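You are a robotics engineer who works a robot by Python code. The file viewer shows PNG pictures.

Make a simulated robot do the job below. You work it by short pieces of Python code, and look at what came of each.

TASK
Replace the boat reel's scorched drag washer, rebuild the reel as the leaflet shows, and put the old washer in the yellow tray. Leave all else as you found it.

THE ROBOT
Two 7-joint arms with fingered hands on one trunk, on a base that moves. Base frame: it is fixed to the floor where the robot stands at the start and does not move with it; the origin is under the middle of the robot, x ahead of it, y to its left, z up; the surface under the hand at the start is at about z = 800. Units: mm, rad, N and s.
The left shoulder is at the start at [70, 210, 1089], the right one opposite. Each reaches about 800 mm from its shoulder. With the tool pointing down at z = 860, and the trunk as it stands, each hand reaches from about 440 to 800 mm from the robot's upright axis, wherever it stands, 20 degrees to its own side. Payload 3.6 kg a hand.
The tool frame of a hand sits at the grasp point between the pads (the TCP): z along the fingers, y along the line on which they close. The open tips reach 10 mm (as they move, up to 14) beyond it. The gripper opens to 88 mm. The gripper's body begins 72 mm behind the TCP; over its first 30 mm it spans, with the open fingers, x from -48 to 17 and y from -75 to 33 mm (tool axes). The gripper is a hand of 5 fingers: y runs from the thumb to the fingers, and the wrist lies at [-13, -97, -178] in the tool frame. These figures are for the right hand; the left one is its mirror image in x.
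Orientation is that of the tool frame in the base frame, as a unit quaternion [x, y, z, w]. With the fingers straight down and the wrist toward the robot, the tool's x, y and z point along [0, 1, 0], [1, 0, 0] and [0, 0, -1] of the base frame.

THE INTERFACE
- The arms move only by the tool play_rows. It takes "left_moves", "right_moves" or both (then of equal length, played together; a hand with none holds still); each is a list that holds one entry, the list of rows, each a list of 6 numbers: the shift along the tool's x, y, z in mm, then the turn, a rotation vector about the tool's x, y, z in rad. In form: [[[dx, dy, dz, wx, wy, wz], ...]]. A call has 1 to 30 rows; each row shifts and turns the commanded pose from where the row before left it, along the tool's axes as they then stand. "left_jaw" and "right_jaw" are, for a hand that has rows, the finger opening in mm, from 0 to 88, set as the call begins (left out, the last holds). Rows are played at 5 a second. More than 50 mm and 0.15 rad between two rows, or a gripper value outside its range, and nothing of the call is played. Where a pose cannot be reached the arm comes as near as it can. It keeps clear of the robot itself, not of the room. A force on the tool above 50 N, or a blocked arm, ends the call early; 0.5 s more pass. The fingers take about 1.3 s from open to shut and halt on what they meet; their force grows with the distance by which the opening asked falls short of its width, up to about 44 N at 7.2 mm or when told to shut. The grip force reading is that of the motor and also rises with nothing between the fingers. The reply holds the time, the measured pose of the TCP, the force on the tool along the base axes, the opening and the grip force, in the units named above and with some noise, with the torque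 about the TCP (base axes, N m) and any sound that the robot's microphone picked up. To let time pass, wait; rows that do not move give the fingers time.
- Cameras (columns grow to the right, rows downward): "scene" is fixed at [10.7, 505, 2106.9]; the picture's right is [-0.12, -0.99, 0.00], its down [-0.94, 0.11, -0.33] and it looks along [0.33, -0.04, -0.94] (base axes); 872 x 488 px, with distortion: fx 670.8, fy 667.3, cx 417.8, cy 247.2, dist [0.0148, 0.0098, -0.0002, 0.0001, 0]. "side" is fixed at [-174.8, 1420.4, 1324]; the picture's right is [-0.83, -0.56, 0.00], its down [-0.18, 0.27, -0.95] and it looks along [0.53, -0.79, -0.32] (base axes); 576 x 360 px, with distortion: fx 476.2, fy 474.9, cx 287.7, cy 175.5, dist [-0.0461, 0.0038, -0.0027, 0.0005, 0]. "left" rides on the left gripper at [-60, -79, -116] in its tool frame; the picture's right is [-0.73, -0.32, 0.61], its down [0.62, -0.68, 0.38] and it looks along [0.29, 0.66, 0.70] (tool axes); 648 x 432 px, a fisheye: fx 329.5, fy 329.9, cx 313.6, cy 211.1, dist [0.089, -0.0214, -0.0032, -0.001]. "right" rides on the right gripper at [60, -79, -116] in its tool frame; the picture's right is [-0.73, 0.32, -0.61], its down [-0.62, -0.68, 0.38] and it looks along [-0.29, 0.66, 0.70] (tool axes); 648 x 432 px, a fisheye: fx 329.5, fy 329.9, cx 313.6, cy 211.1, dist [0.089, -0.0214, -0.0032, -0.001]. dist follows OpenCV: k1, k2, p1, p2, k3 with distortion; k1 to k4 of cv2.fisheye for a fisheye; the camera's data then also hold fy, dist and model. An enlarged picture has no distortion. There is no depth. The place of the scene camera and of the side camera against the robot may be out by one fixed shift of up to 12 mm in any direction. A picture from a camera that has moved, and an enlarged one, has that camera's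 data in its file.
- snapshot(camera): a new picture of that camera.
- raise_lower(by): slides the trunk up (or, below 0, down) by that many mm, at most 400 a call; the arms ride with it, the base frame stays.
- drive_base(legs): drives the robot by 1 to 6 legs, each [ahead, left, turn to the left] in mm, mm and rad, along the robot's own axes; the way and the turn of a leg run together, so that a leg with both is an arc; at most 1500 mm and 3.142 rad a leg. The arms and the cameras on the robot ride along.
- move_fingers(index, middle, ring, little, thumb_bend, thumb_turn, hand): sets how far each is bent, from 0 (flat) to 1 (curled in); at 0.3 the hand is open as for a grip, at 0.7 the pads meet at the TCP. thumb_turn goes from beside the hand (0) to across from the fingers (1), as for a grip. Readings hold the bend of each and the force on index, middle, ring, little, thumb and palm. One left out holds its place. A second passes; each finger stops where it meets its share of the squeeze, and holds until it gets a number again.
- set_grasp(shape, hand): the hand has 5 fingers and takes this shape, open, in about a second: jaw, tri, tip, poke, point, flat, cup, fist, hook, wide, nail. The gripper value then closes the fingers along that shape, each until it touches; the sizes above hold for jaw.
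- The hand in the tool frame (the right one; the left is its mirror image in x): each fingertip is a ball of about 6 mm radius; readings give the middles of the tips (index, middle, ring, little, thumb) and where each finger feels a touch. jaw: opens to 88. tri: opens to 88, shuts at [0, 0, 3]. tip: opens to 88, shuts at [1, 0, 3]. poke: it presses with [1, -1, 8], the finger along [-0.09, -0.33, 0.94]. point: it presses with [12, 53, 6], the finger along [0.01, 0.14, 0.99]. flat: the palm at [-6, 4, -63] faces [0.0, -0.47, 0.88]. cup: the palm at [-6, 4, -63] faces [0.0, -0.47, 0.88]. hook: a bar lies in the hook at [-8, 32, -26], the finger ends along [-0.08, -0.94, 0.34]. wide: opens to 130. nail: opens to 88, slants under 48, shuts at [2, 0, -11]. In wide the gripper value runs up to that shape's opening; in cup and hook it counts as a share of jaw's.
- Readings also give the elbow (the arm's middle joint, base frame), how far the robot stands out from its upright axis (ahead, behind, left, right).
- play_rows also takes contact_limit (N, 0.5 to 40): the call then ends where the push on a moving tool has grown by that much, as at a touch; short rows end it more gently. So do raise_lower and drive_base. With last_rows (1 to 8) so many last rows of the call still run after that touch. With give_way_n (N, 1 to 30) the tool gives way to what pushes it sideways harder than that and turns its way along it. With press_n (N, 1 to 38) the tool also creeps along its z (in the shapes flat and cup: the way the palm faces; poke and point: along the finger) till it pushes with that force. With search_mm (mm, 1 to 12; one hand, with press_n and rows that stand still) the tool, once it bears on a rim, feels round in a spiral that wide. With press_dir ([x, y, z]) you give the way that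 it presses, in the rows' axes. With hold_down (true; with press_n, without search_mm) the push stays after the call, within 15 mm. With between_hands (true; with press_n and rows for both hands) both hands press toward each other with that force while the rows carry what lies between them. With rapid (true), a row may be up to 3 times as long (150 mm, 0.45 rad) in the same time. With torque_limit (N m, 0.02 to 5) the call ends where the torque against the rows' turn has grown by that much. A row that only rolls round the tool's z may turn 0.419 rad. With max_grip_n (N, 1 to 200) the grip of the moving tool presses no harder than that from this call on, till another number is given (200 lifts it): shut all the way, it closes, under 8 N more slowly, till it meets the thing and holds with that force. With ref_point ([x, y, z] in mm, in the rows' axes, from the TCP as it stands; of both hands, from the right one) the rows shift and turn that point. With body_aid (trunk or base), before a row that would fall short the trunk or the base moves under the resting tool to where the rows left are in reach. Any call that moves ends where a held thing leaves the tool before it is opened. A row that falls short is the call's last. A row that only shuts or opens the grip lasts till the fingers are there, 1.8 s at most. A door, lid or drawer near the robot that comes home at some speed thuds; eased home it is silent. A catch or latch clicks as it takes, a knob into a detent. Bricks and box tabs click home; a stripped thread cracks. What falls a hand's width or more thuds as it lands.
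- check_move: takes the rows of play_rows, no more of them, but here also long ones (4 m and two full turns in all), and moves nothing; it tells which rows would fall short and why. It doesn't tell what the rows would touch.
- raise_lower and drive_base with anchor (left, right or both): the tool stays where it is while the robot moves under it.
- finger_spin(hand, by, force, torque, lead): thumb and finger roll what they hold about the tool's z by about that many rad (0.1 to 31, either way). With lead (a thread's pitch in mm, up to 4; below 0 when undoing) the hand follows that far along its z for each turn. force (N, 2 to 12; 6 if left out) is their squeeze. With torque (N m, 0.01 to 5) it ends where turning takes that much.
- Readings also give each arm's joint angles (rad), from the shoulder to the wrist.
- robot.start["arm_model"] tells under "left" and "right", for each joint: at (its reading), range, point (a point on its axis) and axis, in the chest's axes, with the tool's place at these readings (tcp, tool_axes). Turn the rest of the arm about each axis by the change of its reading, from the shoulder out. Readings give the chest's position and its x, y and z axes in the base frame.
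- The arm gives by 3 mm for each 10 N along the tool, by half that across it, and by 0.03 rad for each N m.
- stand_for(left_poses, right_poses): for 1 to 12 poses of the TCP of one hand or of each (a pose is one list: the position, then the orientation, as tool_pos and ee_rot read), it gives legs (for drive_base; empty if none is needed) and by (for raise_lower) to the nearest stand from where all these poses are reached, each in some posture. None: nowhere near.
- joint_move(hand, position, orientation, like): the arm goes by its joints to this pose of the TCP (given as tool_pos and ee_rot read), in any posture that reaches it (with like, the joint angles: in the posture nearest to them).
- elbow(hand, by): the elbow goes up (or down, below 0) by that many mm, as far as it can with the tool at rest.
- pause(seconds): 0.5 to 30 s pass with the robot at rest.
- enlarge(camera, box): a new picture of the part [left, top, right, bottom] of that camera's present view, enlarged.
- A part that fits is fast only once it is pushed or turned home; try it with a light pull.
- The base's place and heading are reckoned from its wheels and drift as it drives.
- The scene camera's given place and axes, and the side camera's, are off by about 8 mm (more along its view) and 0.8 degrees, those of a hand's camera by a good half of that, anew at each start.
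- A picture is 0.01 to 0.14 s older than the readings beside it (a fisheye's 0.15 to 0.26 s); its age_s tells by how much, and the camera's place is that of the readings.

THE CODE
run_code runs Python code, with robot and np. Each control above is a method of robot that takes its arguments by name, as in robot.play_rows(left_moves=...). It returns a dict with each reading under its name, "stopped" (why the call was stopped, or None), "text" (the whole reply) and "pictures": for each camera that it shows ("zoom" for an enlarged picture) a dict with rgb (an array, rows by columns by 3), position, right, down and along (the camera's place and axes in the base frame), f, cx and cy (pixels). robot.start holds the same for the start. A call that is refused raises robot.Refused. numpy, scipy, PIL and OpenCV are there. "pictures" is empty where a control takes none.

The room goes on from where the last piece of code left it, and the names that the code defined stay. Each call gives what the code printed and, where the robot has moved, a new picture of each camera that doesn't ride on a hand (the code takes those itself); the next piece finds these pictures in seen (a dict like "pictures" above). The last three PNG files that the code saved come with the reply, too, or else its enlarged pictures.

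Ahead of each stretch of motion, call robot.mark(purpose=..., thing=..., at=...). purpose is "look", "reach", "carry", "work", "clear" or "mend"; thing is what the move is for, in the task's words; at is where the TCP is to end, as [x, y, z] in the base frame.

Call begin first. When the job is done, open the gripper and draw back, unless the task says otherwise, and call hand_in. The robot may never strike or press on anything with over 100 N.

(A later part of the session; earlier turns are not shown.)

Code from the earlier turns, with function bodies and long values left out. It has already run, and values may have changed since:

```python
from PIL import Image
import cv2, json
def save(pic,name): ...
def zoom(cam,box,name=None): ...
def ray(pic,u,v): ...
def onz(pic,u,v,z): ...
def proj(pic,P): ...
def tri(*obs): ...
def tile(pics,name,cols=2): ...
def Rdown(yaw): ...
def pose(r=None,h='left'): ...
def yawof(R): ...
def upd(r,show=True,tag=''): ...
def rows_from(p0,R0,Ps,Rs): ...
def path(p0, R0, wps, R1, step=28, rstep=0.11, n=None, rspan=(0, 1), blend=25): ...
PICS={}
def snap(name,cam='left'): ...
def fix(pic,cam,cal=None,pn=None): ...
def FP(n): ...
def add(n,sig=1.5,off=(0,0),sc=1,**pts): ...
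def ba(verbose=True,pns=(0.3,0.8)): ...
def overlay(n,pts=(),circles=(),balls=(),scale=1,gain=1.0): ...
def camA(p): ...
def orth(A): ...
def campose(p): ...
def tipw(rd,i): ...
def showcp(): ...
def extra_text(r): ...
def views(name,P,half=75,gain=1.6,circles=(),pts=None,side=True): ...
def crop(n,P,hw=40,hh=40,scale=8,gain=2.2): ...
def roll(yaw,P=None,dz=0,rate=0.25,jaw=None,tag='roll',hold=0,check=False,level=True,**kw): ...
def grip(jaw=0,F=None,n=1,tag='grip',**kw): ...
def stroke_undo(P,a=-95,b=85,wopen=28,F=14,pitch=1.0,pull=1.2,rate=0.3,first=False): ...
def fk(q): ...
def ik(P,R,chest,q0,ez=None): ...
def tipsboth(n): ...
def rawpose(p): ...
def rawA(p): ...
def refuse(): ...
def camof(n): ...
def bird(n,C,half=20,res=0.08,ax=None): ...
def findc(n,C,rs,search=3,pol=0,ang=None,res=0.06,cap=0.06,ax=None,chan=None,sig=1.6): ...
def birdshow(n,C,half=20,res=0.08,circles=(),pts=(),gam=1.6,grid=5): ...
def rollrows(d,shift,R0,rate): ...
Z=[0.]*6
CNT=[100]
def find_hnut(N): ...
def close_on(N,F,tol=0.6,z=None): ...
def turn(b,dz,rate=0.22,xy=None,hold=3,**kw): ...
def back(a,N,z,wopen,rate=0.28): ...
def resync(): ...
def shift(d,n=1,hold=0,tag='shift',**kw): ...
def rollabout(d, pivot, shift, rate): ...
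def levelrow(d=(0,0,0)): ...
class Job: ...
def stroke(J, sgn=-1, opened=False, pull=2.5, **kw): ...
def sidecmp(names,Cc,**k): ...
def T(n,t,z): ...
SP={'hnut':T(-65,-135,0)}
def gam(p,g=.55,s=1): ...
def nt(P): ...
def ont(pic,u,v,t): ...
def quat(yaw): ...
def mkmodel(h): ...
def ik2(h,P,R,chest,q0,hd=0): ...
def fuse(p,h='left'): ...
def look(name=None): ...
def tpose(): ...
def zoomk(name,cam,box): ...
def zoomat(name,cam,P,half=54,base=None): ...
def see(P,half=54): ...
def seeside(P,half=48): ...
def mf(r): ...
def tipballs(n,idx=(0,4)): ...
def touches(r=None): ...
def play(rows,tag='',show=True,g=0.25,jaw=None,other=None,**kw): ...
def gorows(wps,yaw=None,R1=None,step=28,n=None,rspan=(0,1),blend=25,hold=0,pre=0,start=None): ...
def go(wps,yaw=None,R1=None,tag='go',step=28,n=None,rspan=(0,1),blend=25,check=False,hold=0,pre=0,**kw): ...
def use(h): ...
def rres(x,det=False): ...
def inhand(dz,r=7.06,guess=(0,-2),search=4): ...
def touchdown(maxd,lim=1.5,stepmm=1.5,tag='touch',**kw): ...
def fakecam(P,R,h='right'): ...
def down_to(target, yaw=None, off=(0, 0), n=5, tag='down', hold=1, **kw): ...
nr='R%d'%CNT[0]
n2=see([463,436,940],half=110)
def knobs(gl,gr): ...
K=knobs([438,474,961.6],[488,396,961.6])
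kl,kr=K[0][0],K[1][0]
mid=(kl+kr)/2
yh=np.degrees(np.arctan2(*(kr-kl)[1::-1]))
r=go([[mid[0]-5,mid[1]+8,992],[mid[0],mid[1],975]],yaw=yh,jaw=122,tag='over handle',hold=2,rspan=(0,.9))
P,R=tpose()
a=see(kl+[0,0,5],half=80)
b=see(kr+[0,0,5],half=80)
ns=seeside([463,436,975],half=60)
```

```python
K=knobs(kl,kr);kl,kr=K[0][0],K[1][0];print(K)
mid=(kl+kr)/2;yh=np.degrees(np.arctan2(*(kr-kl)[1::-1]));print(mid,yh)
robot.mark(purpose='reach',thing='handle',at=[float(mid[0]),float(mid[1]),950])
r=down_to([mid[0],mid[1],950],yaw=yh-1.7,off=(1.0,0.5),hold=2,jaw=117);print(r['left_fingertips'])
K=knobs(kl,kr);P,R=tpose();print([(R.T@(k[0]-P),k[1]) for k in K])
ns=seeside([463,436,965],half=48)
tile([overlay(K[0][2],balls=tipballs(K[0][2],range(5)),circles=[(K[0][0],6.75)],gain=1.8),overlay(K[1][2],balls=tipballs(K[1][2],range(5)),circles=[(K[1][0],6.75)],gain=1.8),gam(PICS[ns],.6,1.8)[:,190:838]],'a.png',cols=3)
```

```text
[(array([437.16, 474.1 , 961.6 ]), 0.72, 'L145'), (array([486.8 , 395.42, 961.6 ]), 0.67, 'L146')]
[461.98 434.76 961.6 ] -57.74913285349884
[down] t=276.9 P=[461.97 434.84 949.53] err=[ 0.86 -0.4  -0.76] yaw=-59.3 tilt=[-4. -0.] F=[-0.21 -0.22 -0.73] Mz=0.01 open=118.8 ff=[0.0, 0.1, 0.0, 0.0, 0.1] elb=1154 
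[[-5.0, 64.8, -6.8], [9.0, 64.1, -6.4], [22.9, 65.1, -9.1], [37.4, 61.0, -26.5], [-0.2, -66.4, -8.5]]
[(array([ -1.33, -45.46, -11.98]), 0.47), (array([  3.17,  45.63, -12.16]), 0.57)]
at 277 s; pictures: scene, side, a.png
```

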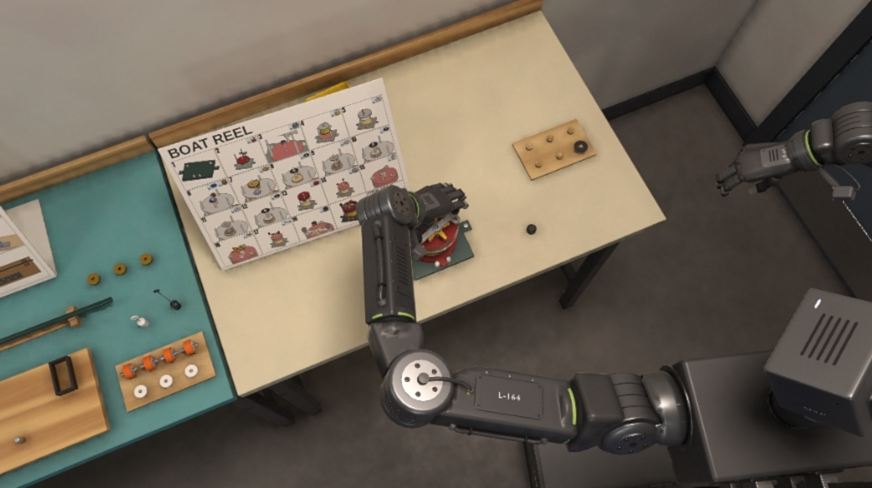

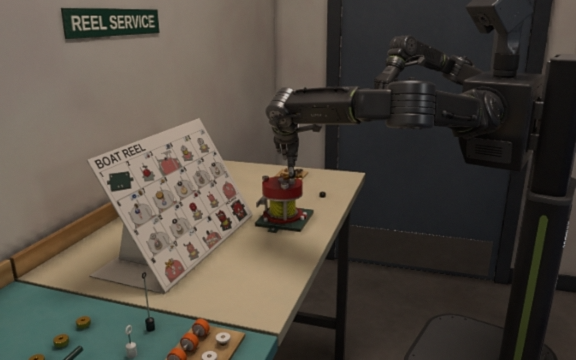

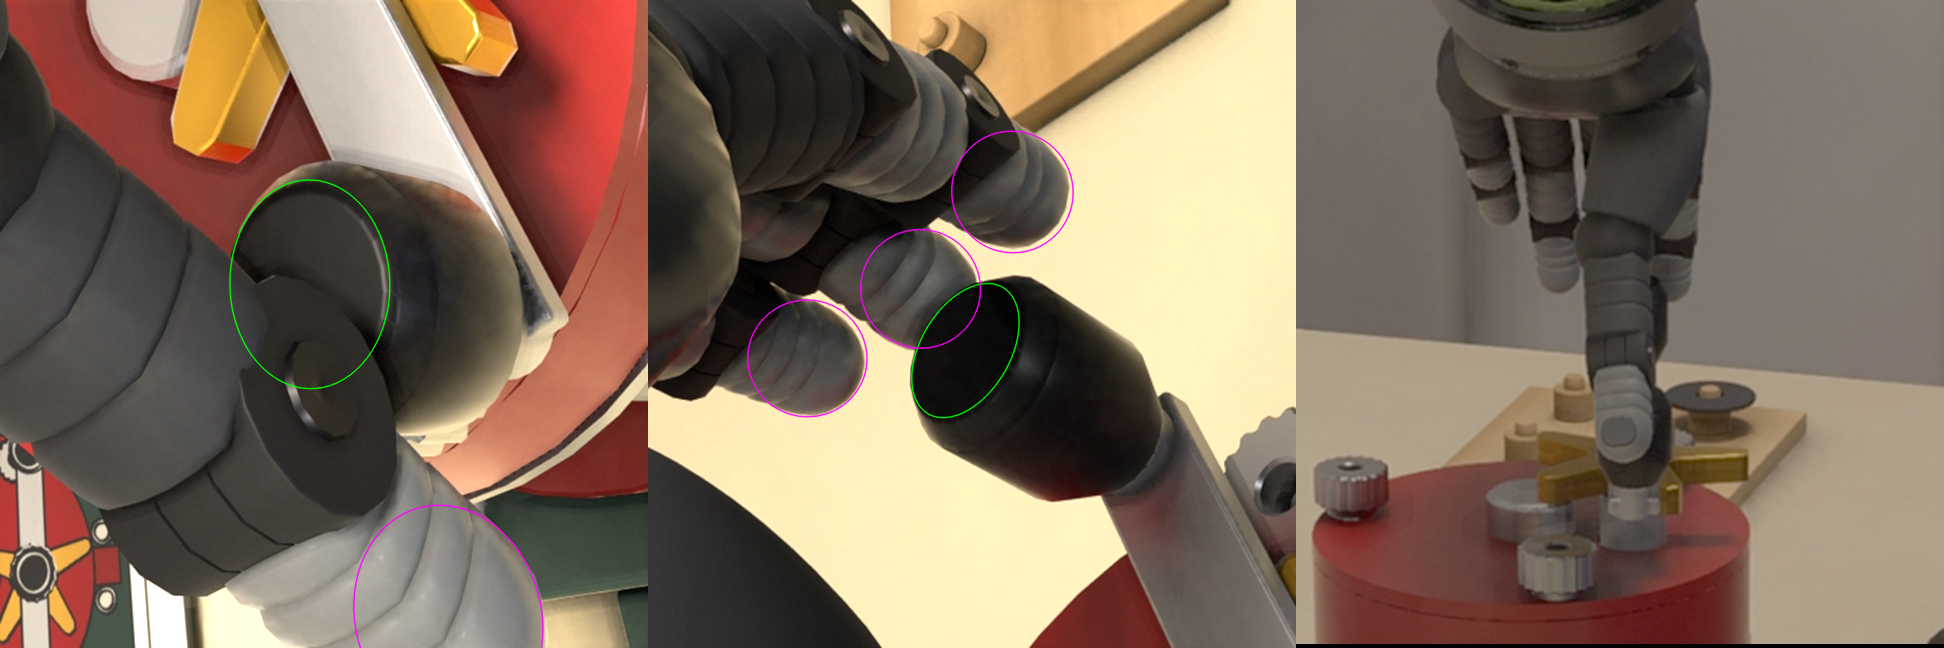

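```python
ims=[crop(x,[437,474,955],hw=45,hh=55,scale=8,gain=1.8) for x in['D%d'%(int(K[0][2][1:])-3),ns] if x in PICS]
for im in ims:
    for x in range(0,im.shape[1],40): im[::4,x]=(0,255,255)
tile(ims,'a.png');print(len(ims),np.linalg.norm(FP(ns)['position']-[437,474,955])/FP(ns)['f']/8)
```

```text
2 0.05254806805242889
at 277 s; pictures: a.png
```

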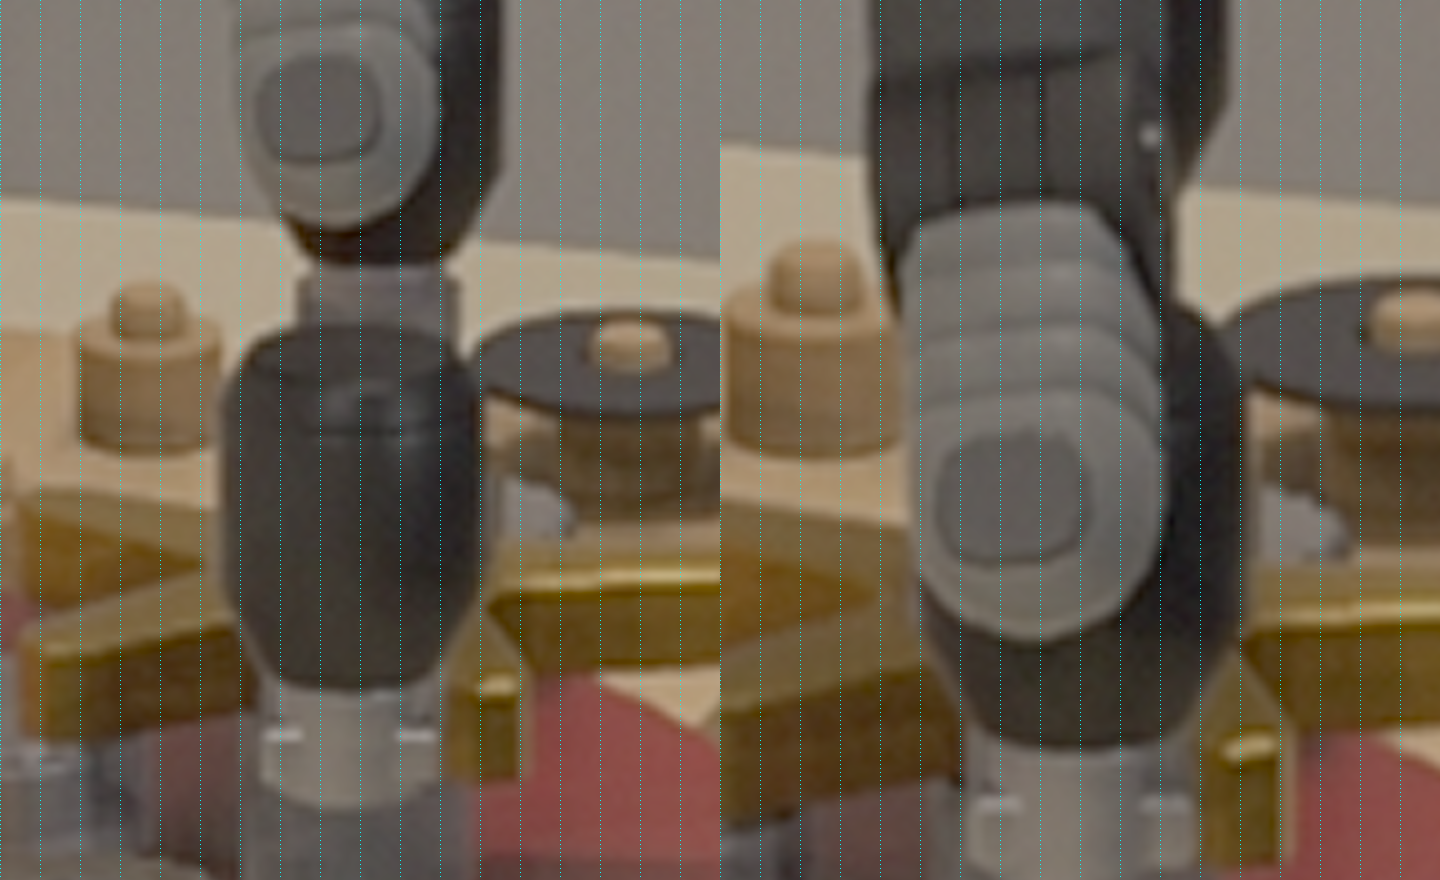

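```python
robot.mark(purpose='reach',thing='handle',at=[461.7,434.6,950])
r=play([[-0.4,0,0,0,0,-np.radians(1.8)],Z,Z,Z],tag='close',jaw=0,max_grip_n=6,g=0);print(touches(),r['left_fingertips'],r['left_grip_force'])
ns=seeside([463,436,965],half=48);a=see(kl,half=80);b=see(kr,half=80)
tile([overlay(a,gain=1.8),overlay(b,gain=1.8),crop(ns,[437,474,955],hw=40,hh=40,scale=8,gain=1.8)],'a.png',cols=3)
```

```text
[close] t=278.3 P=[460.83 435.   949.61] err=[-0.14  0.06 -0.49] yaw=-57.5 tilt=[-5. -1.] F=[0.   0.59 0.95] Mz=0.02 open=100.4 ff=[2.1, 4.8, 0.1, 0.1, 7.1] elb=1154 
[[-2.0, 50.3, -5.0], [9.2, 54.9, -1.3], None, None, [-1.9, -52.4, -9.3]] [[-6.5, 54.2, -0.6], [9.6, 59.4, -0.2], [23.2, 50.4, 0.3], [36.6, 48.0, -16.4], [-0.2, -57.8, -2.3]] 5.6
at 278 s; pictures: scene, side, a.png
```

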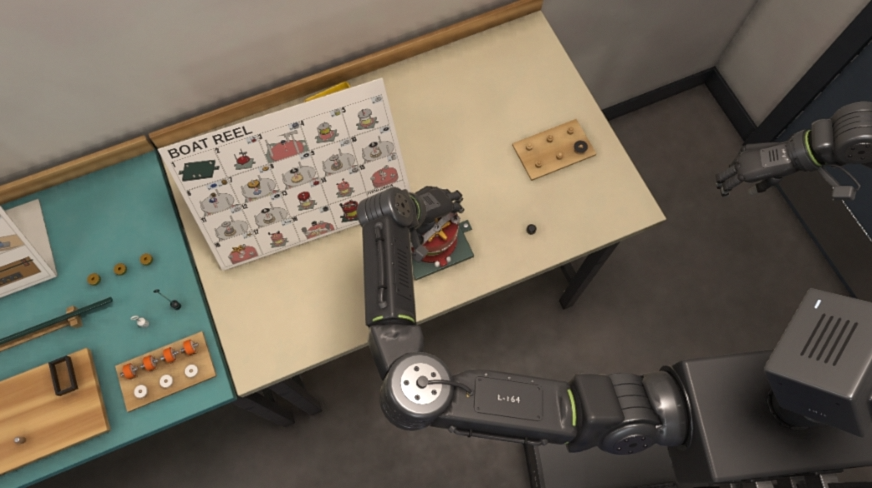

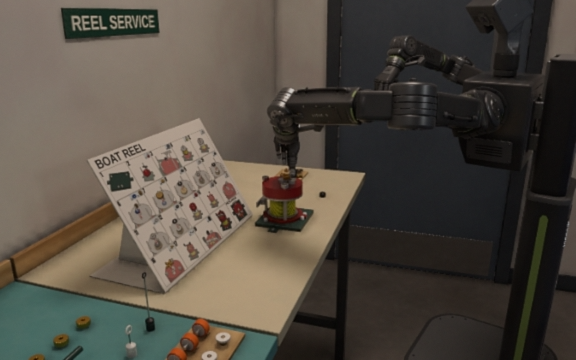

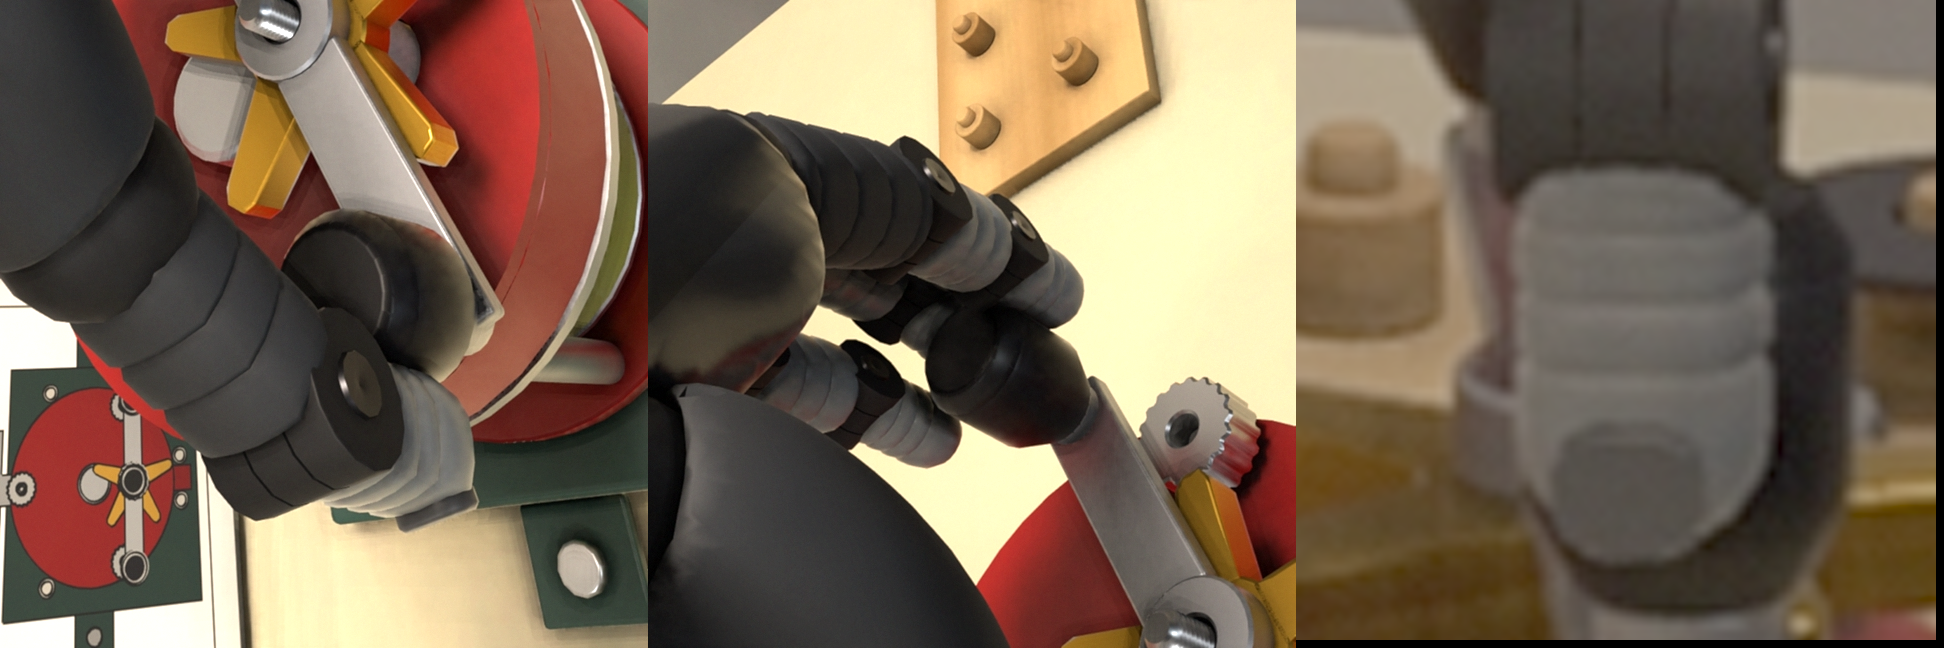

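```python
robot.mark(purpose='mend',thing='handle',at=[461.7,434.6,950])
r=play([Z,Z],tag='open',jaw=113);print(r['left_fingertips'])
K=knobs(kl,kr);P,R=tpose();print([(R.T@(k[0]-P),k[1]) for k in K])
ns=seeside([463,436,965],half=48)
im=crop(ns,[437,474,955],hw=40,hh=40,scale=8,gain=1.8)
for x in range(0,im.shape[1],40): im[::4,x]=(0,255,255)
tile([overlay(K[0][2],balls=tipballs(K[0][2],range(5)),circles=[(K[0][0],6.75)],gain=1.8),overlay(K[1][2],balls=tipballs(K[1][2],range(5)),circles=[(K[1][0],6.75)],gain=1.8),im],'a.png',cols=3)
```

```text
[open] t=279.7 P=[461.03 434.77 949.22] err=[ 0.06 -0.17 -0.88] yaw=-57.5 tilt=[-5. -1.] F=[0.04 0.17 0.32] Mz=-0.07 open=112.0 ff=[0.0, 0.0, 0.0, 0.0, 0.0] elb=1154 
[[-4.7, 61.6, -4.9], [8.7, 62.6, -3.3], [23.3, 63.2, -6.9], [35.6, 58.3, -22.8], [0.4, -62.4, -6.3]]
[(array([ -4.36, -45.28, -12.26]), 0.25), (array([  6.15,  45.75, -12.51]), 0.37)]
at 280 s; pictures: scene, side, a.png
```

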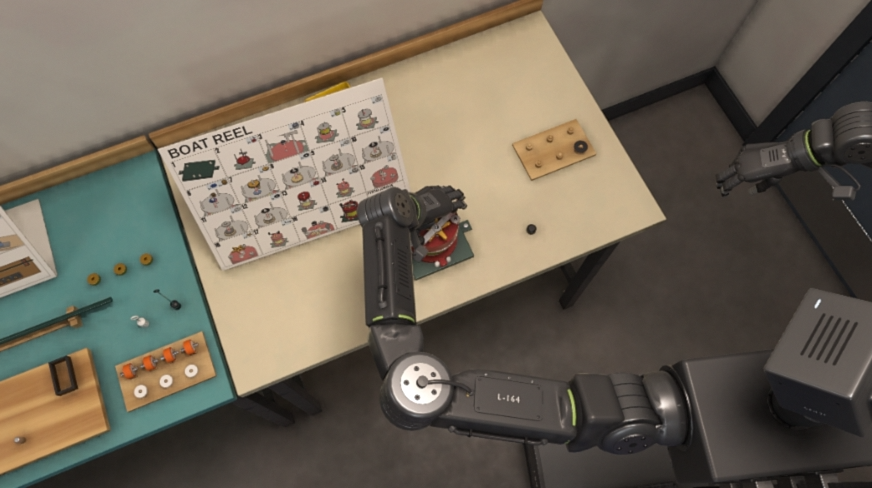

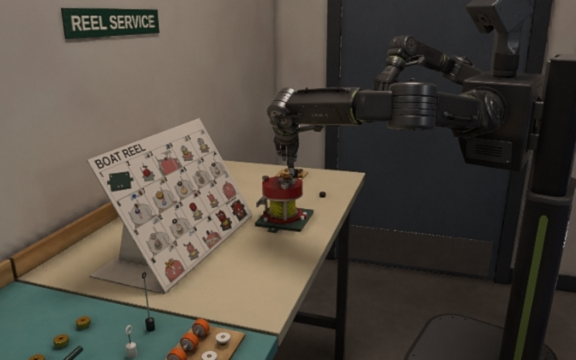

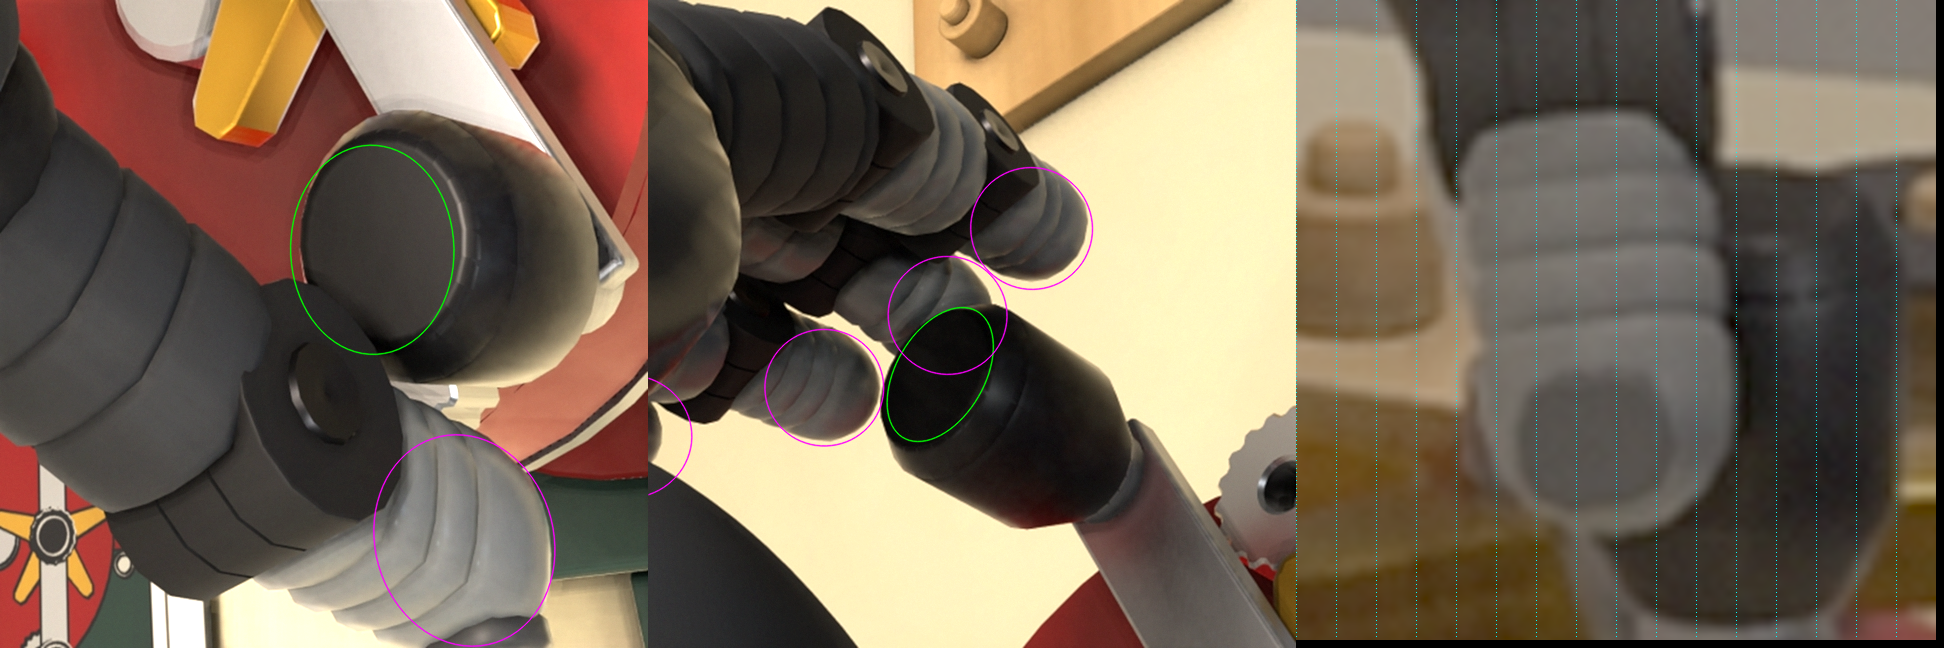

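```python
def handle_in_tool():
    P,R=tpose();n=see([462.5,435.5,937],half=110)
    hub=findc(n,[462.5,435.5,937.1],[8.2,8.4,8.6],search=2.5)
    # bar direction from a top-down view at the bar's top
    im=np.log(bird(n,np.r_[hub[0][:2],936],40,0.1).mean(2)+10);im=cv2.GaussianBlur(im,(0,0),1.2);gy,gx=np.gradient(im);m=400
    from scipy.ndimage import map_coordinates as mc
    best=[]
    for a in np.radians(np.arange(-100,-30,.25)):
        u=np.array([np.cos(a),np.sin(a)]);v=np.array([-u[1],u[0]]);s=np.r_[np.arange(-32,-11,1.),np.arange(11,32,1.)];sc=0
        for w in(-5.6,5.6):
            b=0
            for e in np.arange(-.5,.51,.1):
                p=s[:,None]*u+(w+e)*v;I=m-p[:,0]/.1;J=m-p[:,1]/.1
                b=max(b,np.tanh(np.abs(mc(gy,[I,J],order=1)*v[0]+mc(gx,[I,J],order=1)*v[1])/.05).mean())
            sc+=b
        best.append((sc,a))
    sc,a=max(best);return R.T@(hub[0]-P),np.degrees(a-yawof(R)),hub,round(sc,2),n,a
o,da,hub,sc,n,a=handle_in_tool();print(o,da,hub,sc)
u=np.array([np.cos(a),np.sin(a),0])
Image.fromarray(birdshow(n,np.r_[hub[0][:2],936],45,0.1,circles=[hub[:2]],pts=[hub[0]+u*k for k in(-35,-20,20,35)])).save('a.png')
```

```text
[ 1.39  0.79 12.11] 7.734664696213538 (array([462.56, 434.84, 937.1 ]), np.float64(8.72), 0.48) 1.72
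at 280 s; pictures: a.png
```

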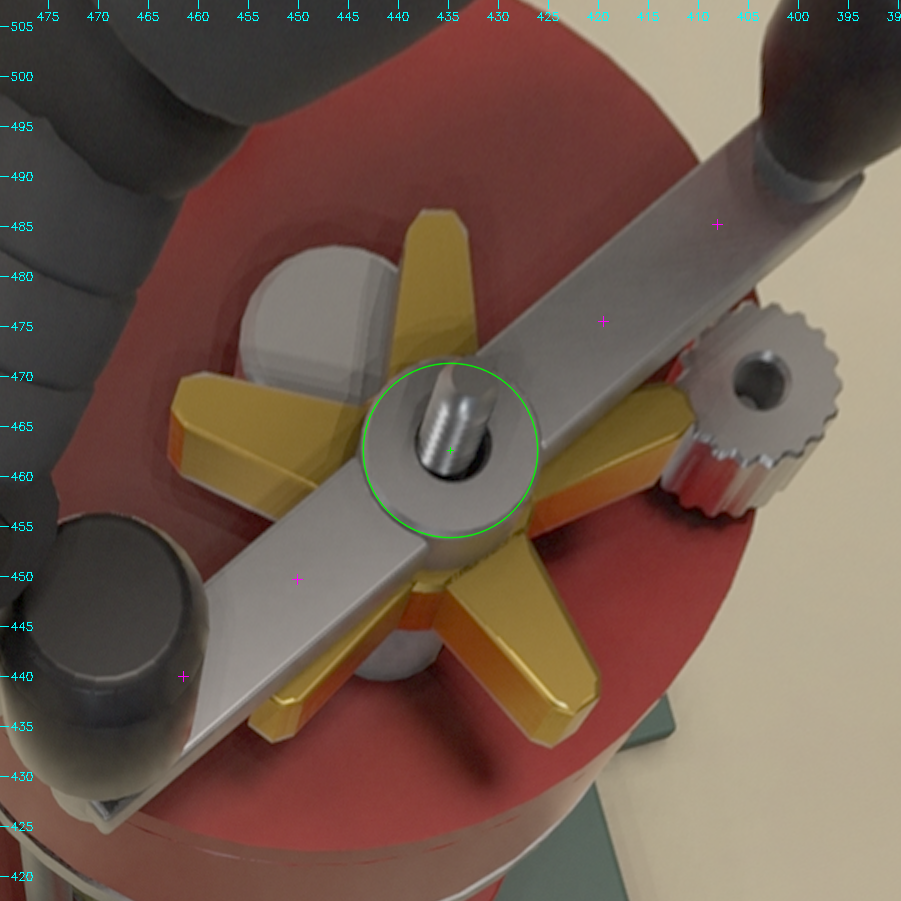

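```python
r=play([[0.2,0,-0.3,0,0,-np.radians(7.6)/2]]*2+[Z],tag='align')
o,da,hub,sc,n,a=handle_in_tool();print(o,da,sc)
ns0=seeside([463,436,965],half=48)
if abs(da)<1.2:
    r=play([Z,Z,Z],tag='close',jaw=0,max_grip_n=6,g=0);print(touches(),r['left_fingertips'],r['left_grip_force'])
    o,da,hub,sc,n,a=handle_in_tool();print(o,da,sc)
ns=seeside([463,436,965],half=48)
tile([crop(x,[435,472,955],hw=40,hh=40,scale=8,gain=1.8) for x in(ns0,ns)]+[overlay(n,gain=1.6)],'a.png',cols=3)
```

```text
[align] t=280.6 P=[461.35 434.66 950.22] err=[ 0.03 -0.46 -0.26] yaw=-49.9 tilt=[-1. -4.] F=[ 0.3 -0.2  0.8] Mz=-0.01 open=111.8 ff=[0.1, 0.0, 0.0, 0.1, 0.0] elb=1143 
[ 0.5   0.   13.12] 0.6399789898916164 1.86
[close] t=282.0 P=[461.06 435.08 950.54] err=[-0.27  0.08  0.12] yaw=-49.9 tilt=[-0. -5.] F=[-0.16  0.32  0.91] Mz=0.0 open=101.8 ff=[4.9, 3.5, 0.1, 0.1, 8.0] elb=1143 
[[-3.6, 53.9, -8.2], [7.8, 54.2, -1.5], None, None, [-0.7, -53.2, -8.7]] [[-6.1, 57.3, -3.1], [11.9, 56.5, -1.5], [22.4, 51.5, 0.4], [36.1, 46.1, -14.8], [0.2, -58.1, -3.6]] 5.8
[ 1.27  2.09 13.44] 2.1578364122426636 1.81
at 282 s; pictures: scene, side, a.png
```

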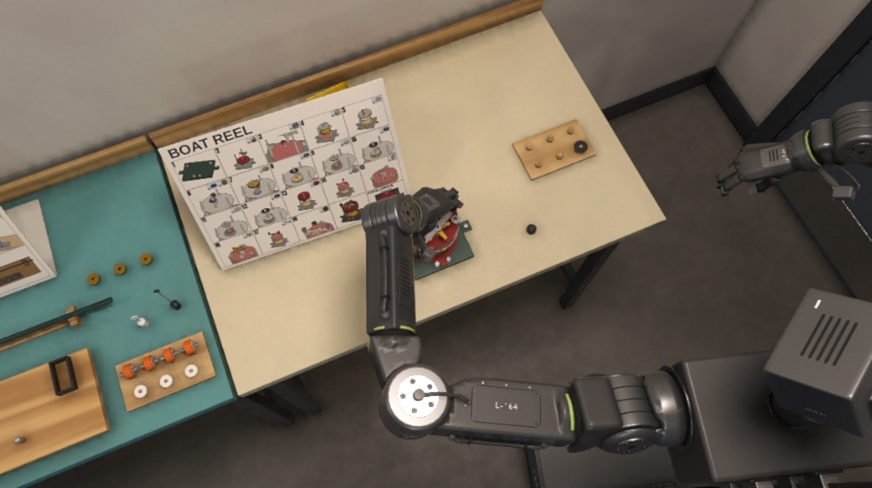

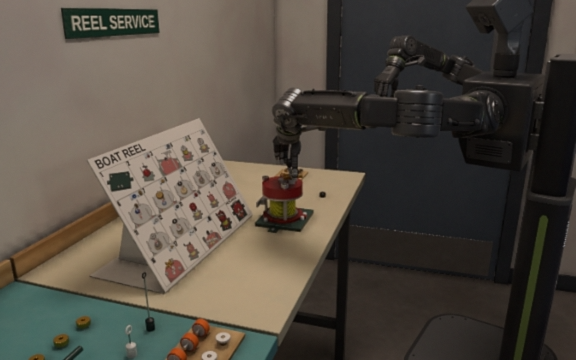

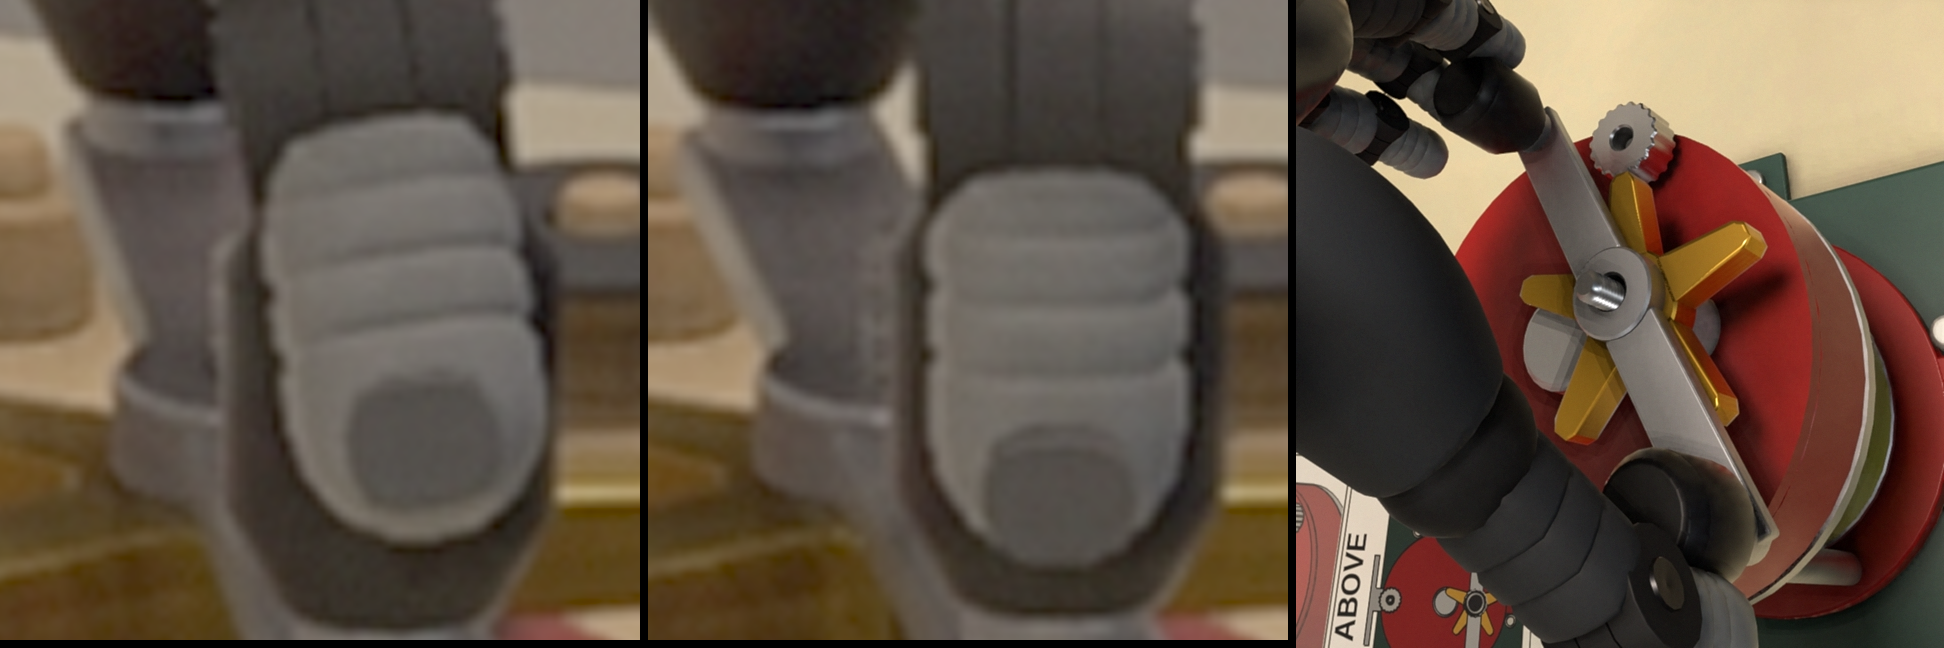

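```python
robot.mark(purpose='carry',thing='handle',at=[461,435,975])
r=shift([0,0,24],n=8,hold=1,tag='lift',contact_limit=4);print(touches(),r['left_grip_force'])
P,R=tpose();n=see(P-[0,0,13],half=120);ns=seeside([463,436,965],half=48)
tile([overlay(n,gain=1.5),gam(PICS[ns],.6,1.8)[:,190:838]],'a.png')
SP['handle']=T(-85,300,0);p=SP['handle'];print(p)
SP['handle']=T(-70,165,0);p=SP['handle'];print(p)
for y in(-50,-30,0,16): print(y,go([[450,450,990],p+[0,0,985],p+[0,0,820]],yaw=y,check=True))
```

```text
[lift] t=284.1 P=[462.02 434.91 974.6 ] err=[ 0.69 -0.1   0.18] yaw=-49.9 tilt=[-2. -3.] F=[ 0.2  0.5 -0.8] Mz=0.04 open=101.8 ff=[6.0, 4.9, 0.1, 0.0, 7.2] elb=1151 
[[-2.8, 54.1, -7.2], [6.8, 53.9, -1.1], None, None, [-1.6, -52.9, -7.5]] 5.5
[324.53 707.62   0.  ]
[375.72 581.81   0.  ]
-50 every row is in reach
-30 every row is in reach
0 every row is in reach
16 every row is in reach
at 284 s; pictures: scene, side, a.png
```

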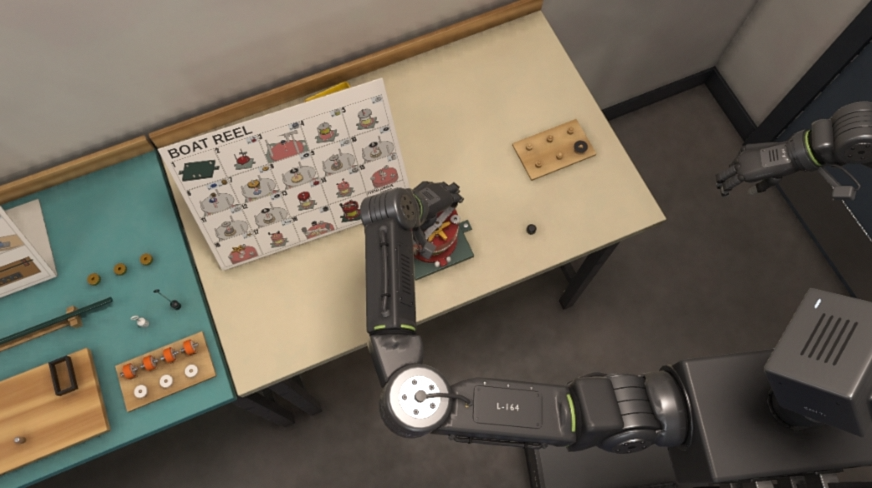

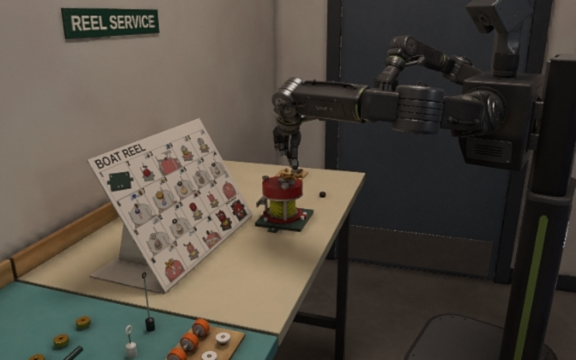

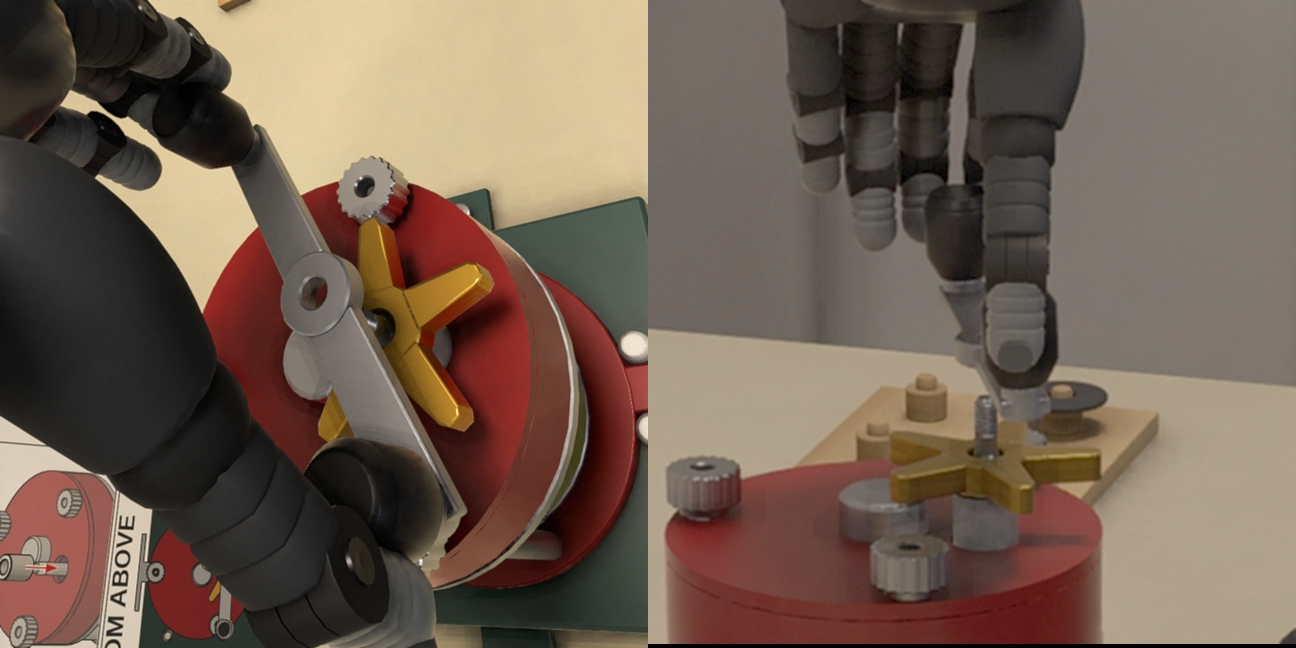

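```python
SP['handle']=T(-80,170,0);p=SP['handle']
robot.mark(purpose='carry',thing='handle',at=[float(p[0]),float(p[1]),822])
r=go([p+[0,0,968],p+[0,0,826]],tag='carry',blend=60,n=10,max_grip_n=3.5);print(touches(),r['left_grip_force'])
if not r['stopped']:
    r=touchdown(9,lim=1.5);print(touches())
P,R=tpose();n=see(P-[0,0,13],half=120);ns=seeside(P,half=48)
tile([overlay(n,gain=1.3),gam(PICS[ns],.6,1.8)[:,190:838]],'a.png')
```

```text
[carry] t=286.9 P=[363.94 583.95 827.02] err=[-0.79  0.05  1.02] yaw=-50.0 tilt=[-0.  1.] F=[-0.4  0.2 -0.4] Mz=-0.03 open=104.3 ff=[3.8, 3.4, 0.0, 0.0, 4.6] elb=1110 
[[-3.1, 53.7, -7.0], [5.9, 54.1, -0.6], None, None, [-1.5, -53.0, -8.3]] 3.7
[touch] t=288.6 P=[364.07 584.8  821.41] err=[-0.47  0.89  4.15] yaw=-49.9 tilt=[-0.  3.] F=[-0.1  0.5  0.7] Mz=-0.01 open=104.5 ff=[4.1, 3.5, 0.0, 0.1, 5.1] elb=1108 ["stopped in row 6 (left hand): the force on the tool changed by as much as was asked; the commanded pose now lies on the row's line, as far along as the tool got"]
[[-3.1, 54.0, -7.1], [6.6, 54.1, -1.1], None, None, [-0.4, -52.9, -8.4]]
at 289 s; pictures: scene, side, a.png
```

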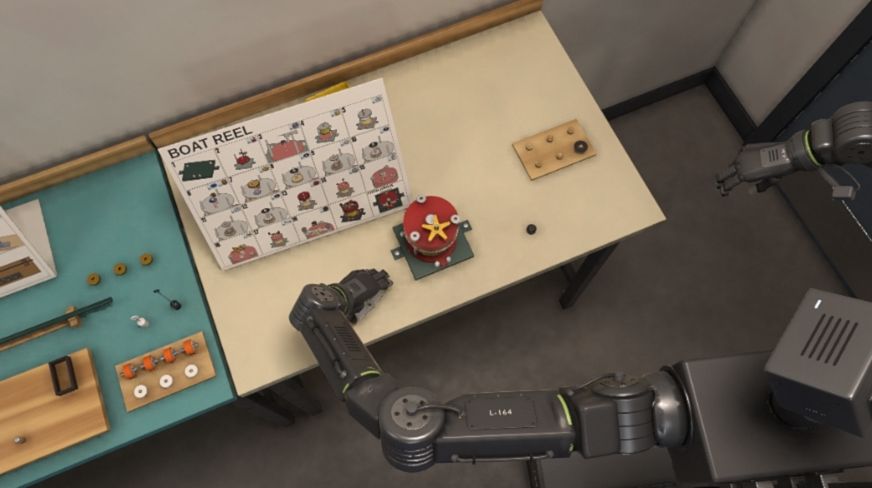

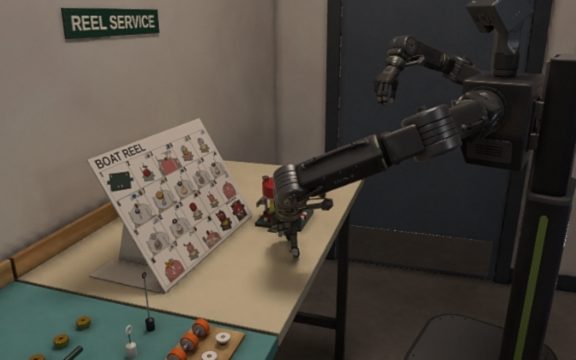

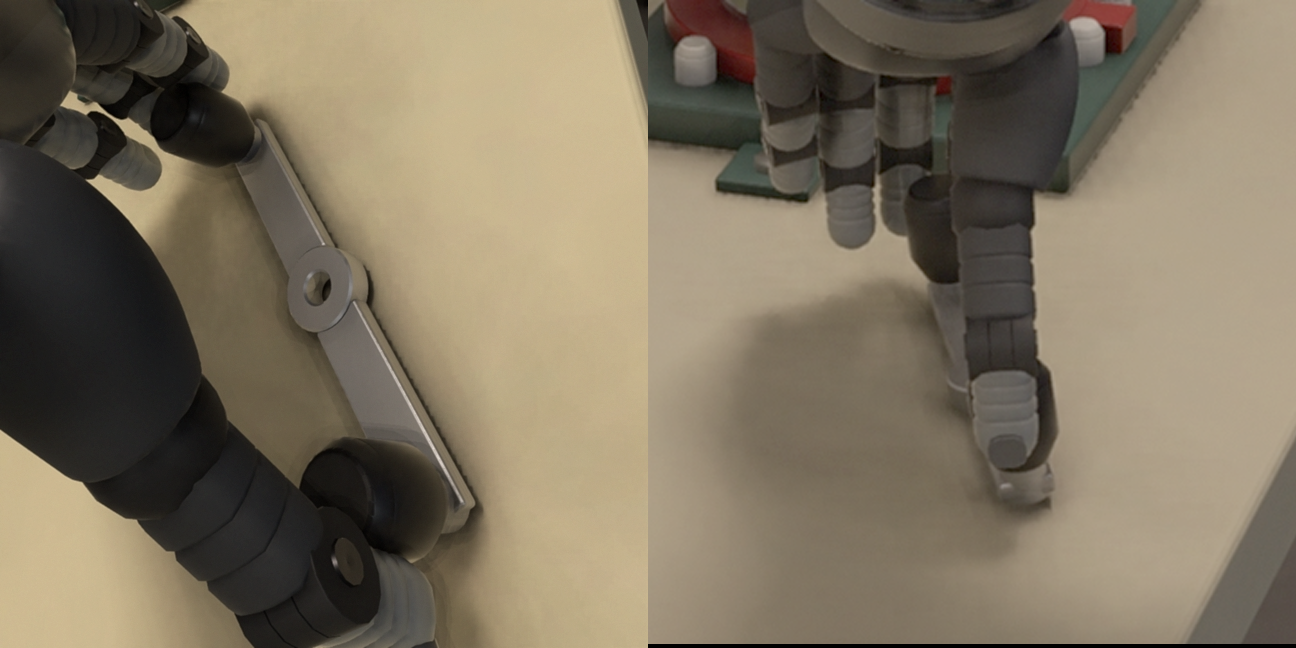

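```python
P,R=tpose()
robot.mark(purpose='clear',thing='handle',at=[float(P[0]),float(P[1]),900])
HP=(P.copy(),R.copy())
r=go([P+[0,0,60],[400,520,975]],yaw=-20,tag='clear',pre=1,jaw=120,rspan=(.3,1),step=32)
robot.mark(purpose='reach',thing='star',at=[450,432,965])
r=upd(robot.set_grasp(shape='poke',hand='left'),show=False);print(r['left_fingertips'],r['left_opening']);resync()
r=go([[430,470,985],[450,432,965]],yaw=16,tag='over star',hold=2);print(r['left_fingertips'])
SH=np.array([462.8,435.3,946.])
n=see([463,435,931],half=80);ns=seeside([463,436,950]);nh=seeside(HP[0]-[0,0,10])
Image.fromarray(birdshow(n,[463,435,931.5],45,0.1)).save('b.png')
tile([overlay(n,gain=1.3),gam(PICS[ns],.6,1.8)[:,190:838],gam(PICS[nh],.6,1.8)[:,190:838]],'a.png',cols=3)
```

```text
[clear] t=291.9 P=[400.04 519.23 975.2 ] err=[ 0.04 -0.77  0.2 ] yaw=-20.0 tilt=[-5. -0.] F=[ 0.4  0.9 -0.2] Mz=0.0 open=118.9 ff=[0.0, 0.0, 0.0, 0.0, 0.0] elb=1216 
[[-2.0, 2.4, 2.2], [8.0, -3.1, -35.7], [21.4, -6.0, -43.2], [32.3, -7.1, -47.0], [-8.5, 0.8, -33.1]] 0.0
[over star] t=296.4 P=[451.26 433.12 964.47] err=[ 1.26  1.12 -0.53] yaw=16.3 tilt=[2. 2.] F=[0.11 0.11 0.04] Mz=0.02 open=0.0 ff=[0.0, 0.1, 0.0, 0.1, 0.0] elb=1332 
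[[-2.1, 0.4, 1.9], [8.2, -3.0, -40.4], [21.2, -4.8, -45.7], [30.5, -7.3, -52.2], [-5.6, -2.6, -33.9]]
at 296 s; pictures: scene, side, b.png, a.png
```

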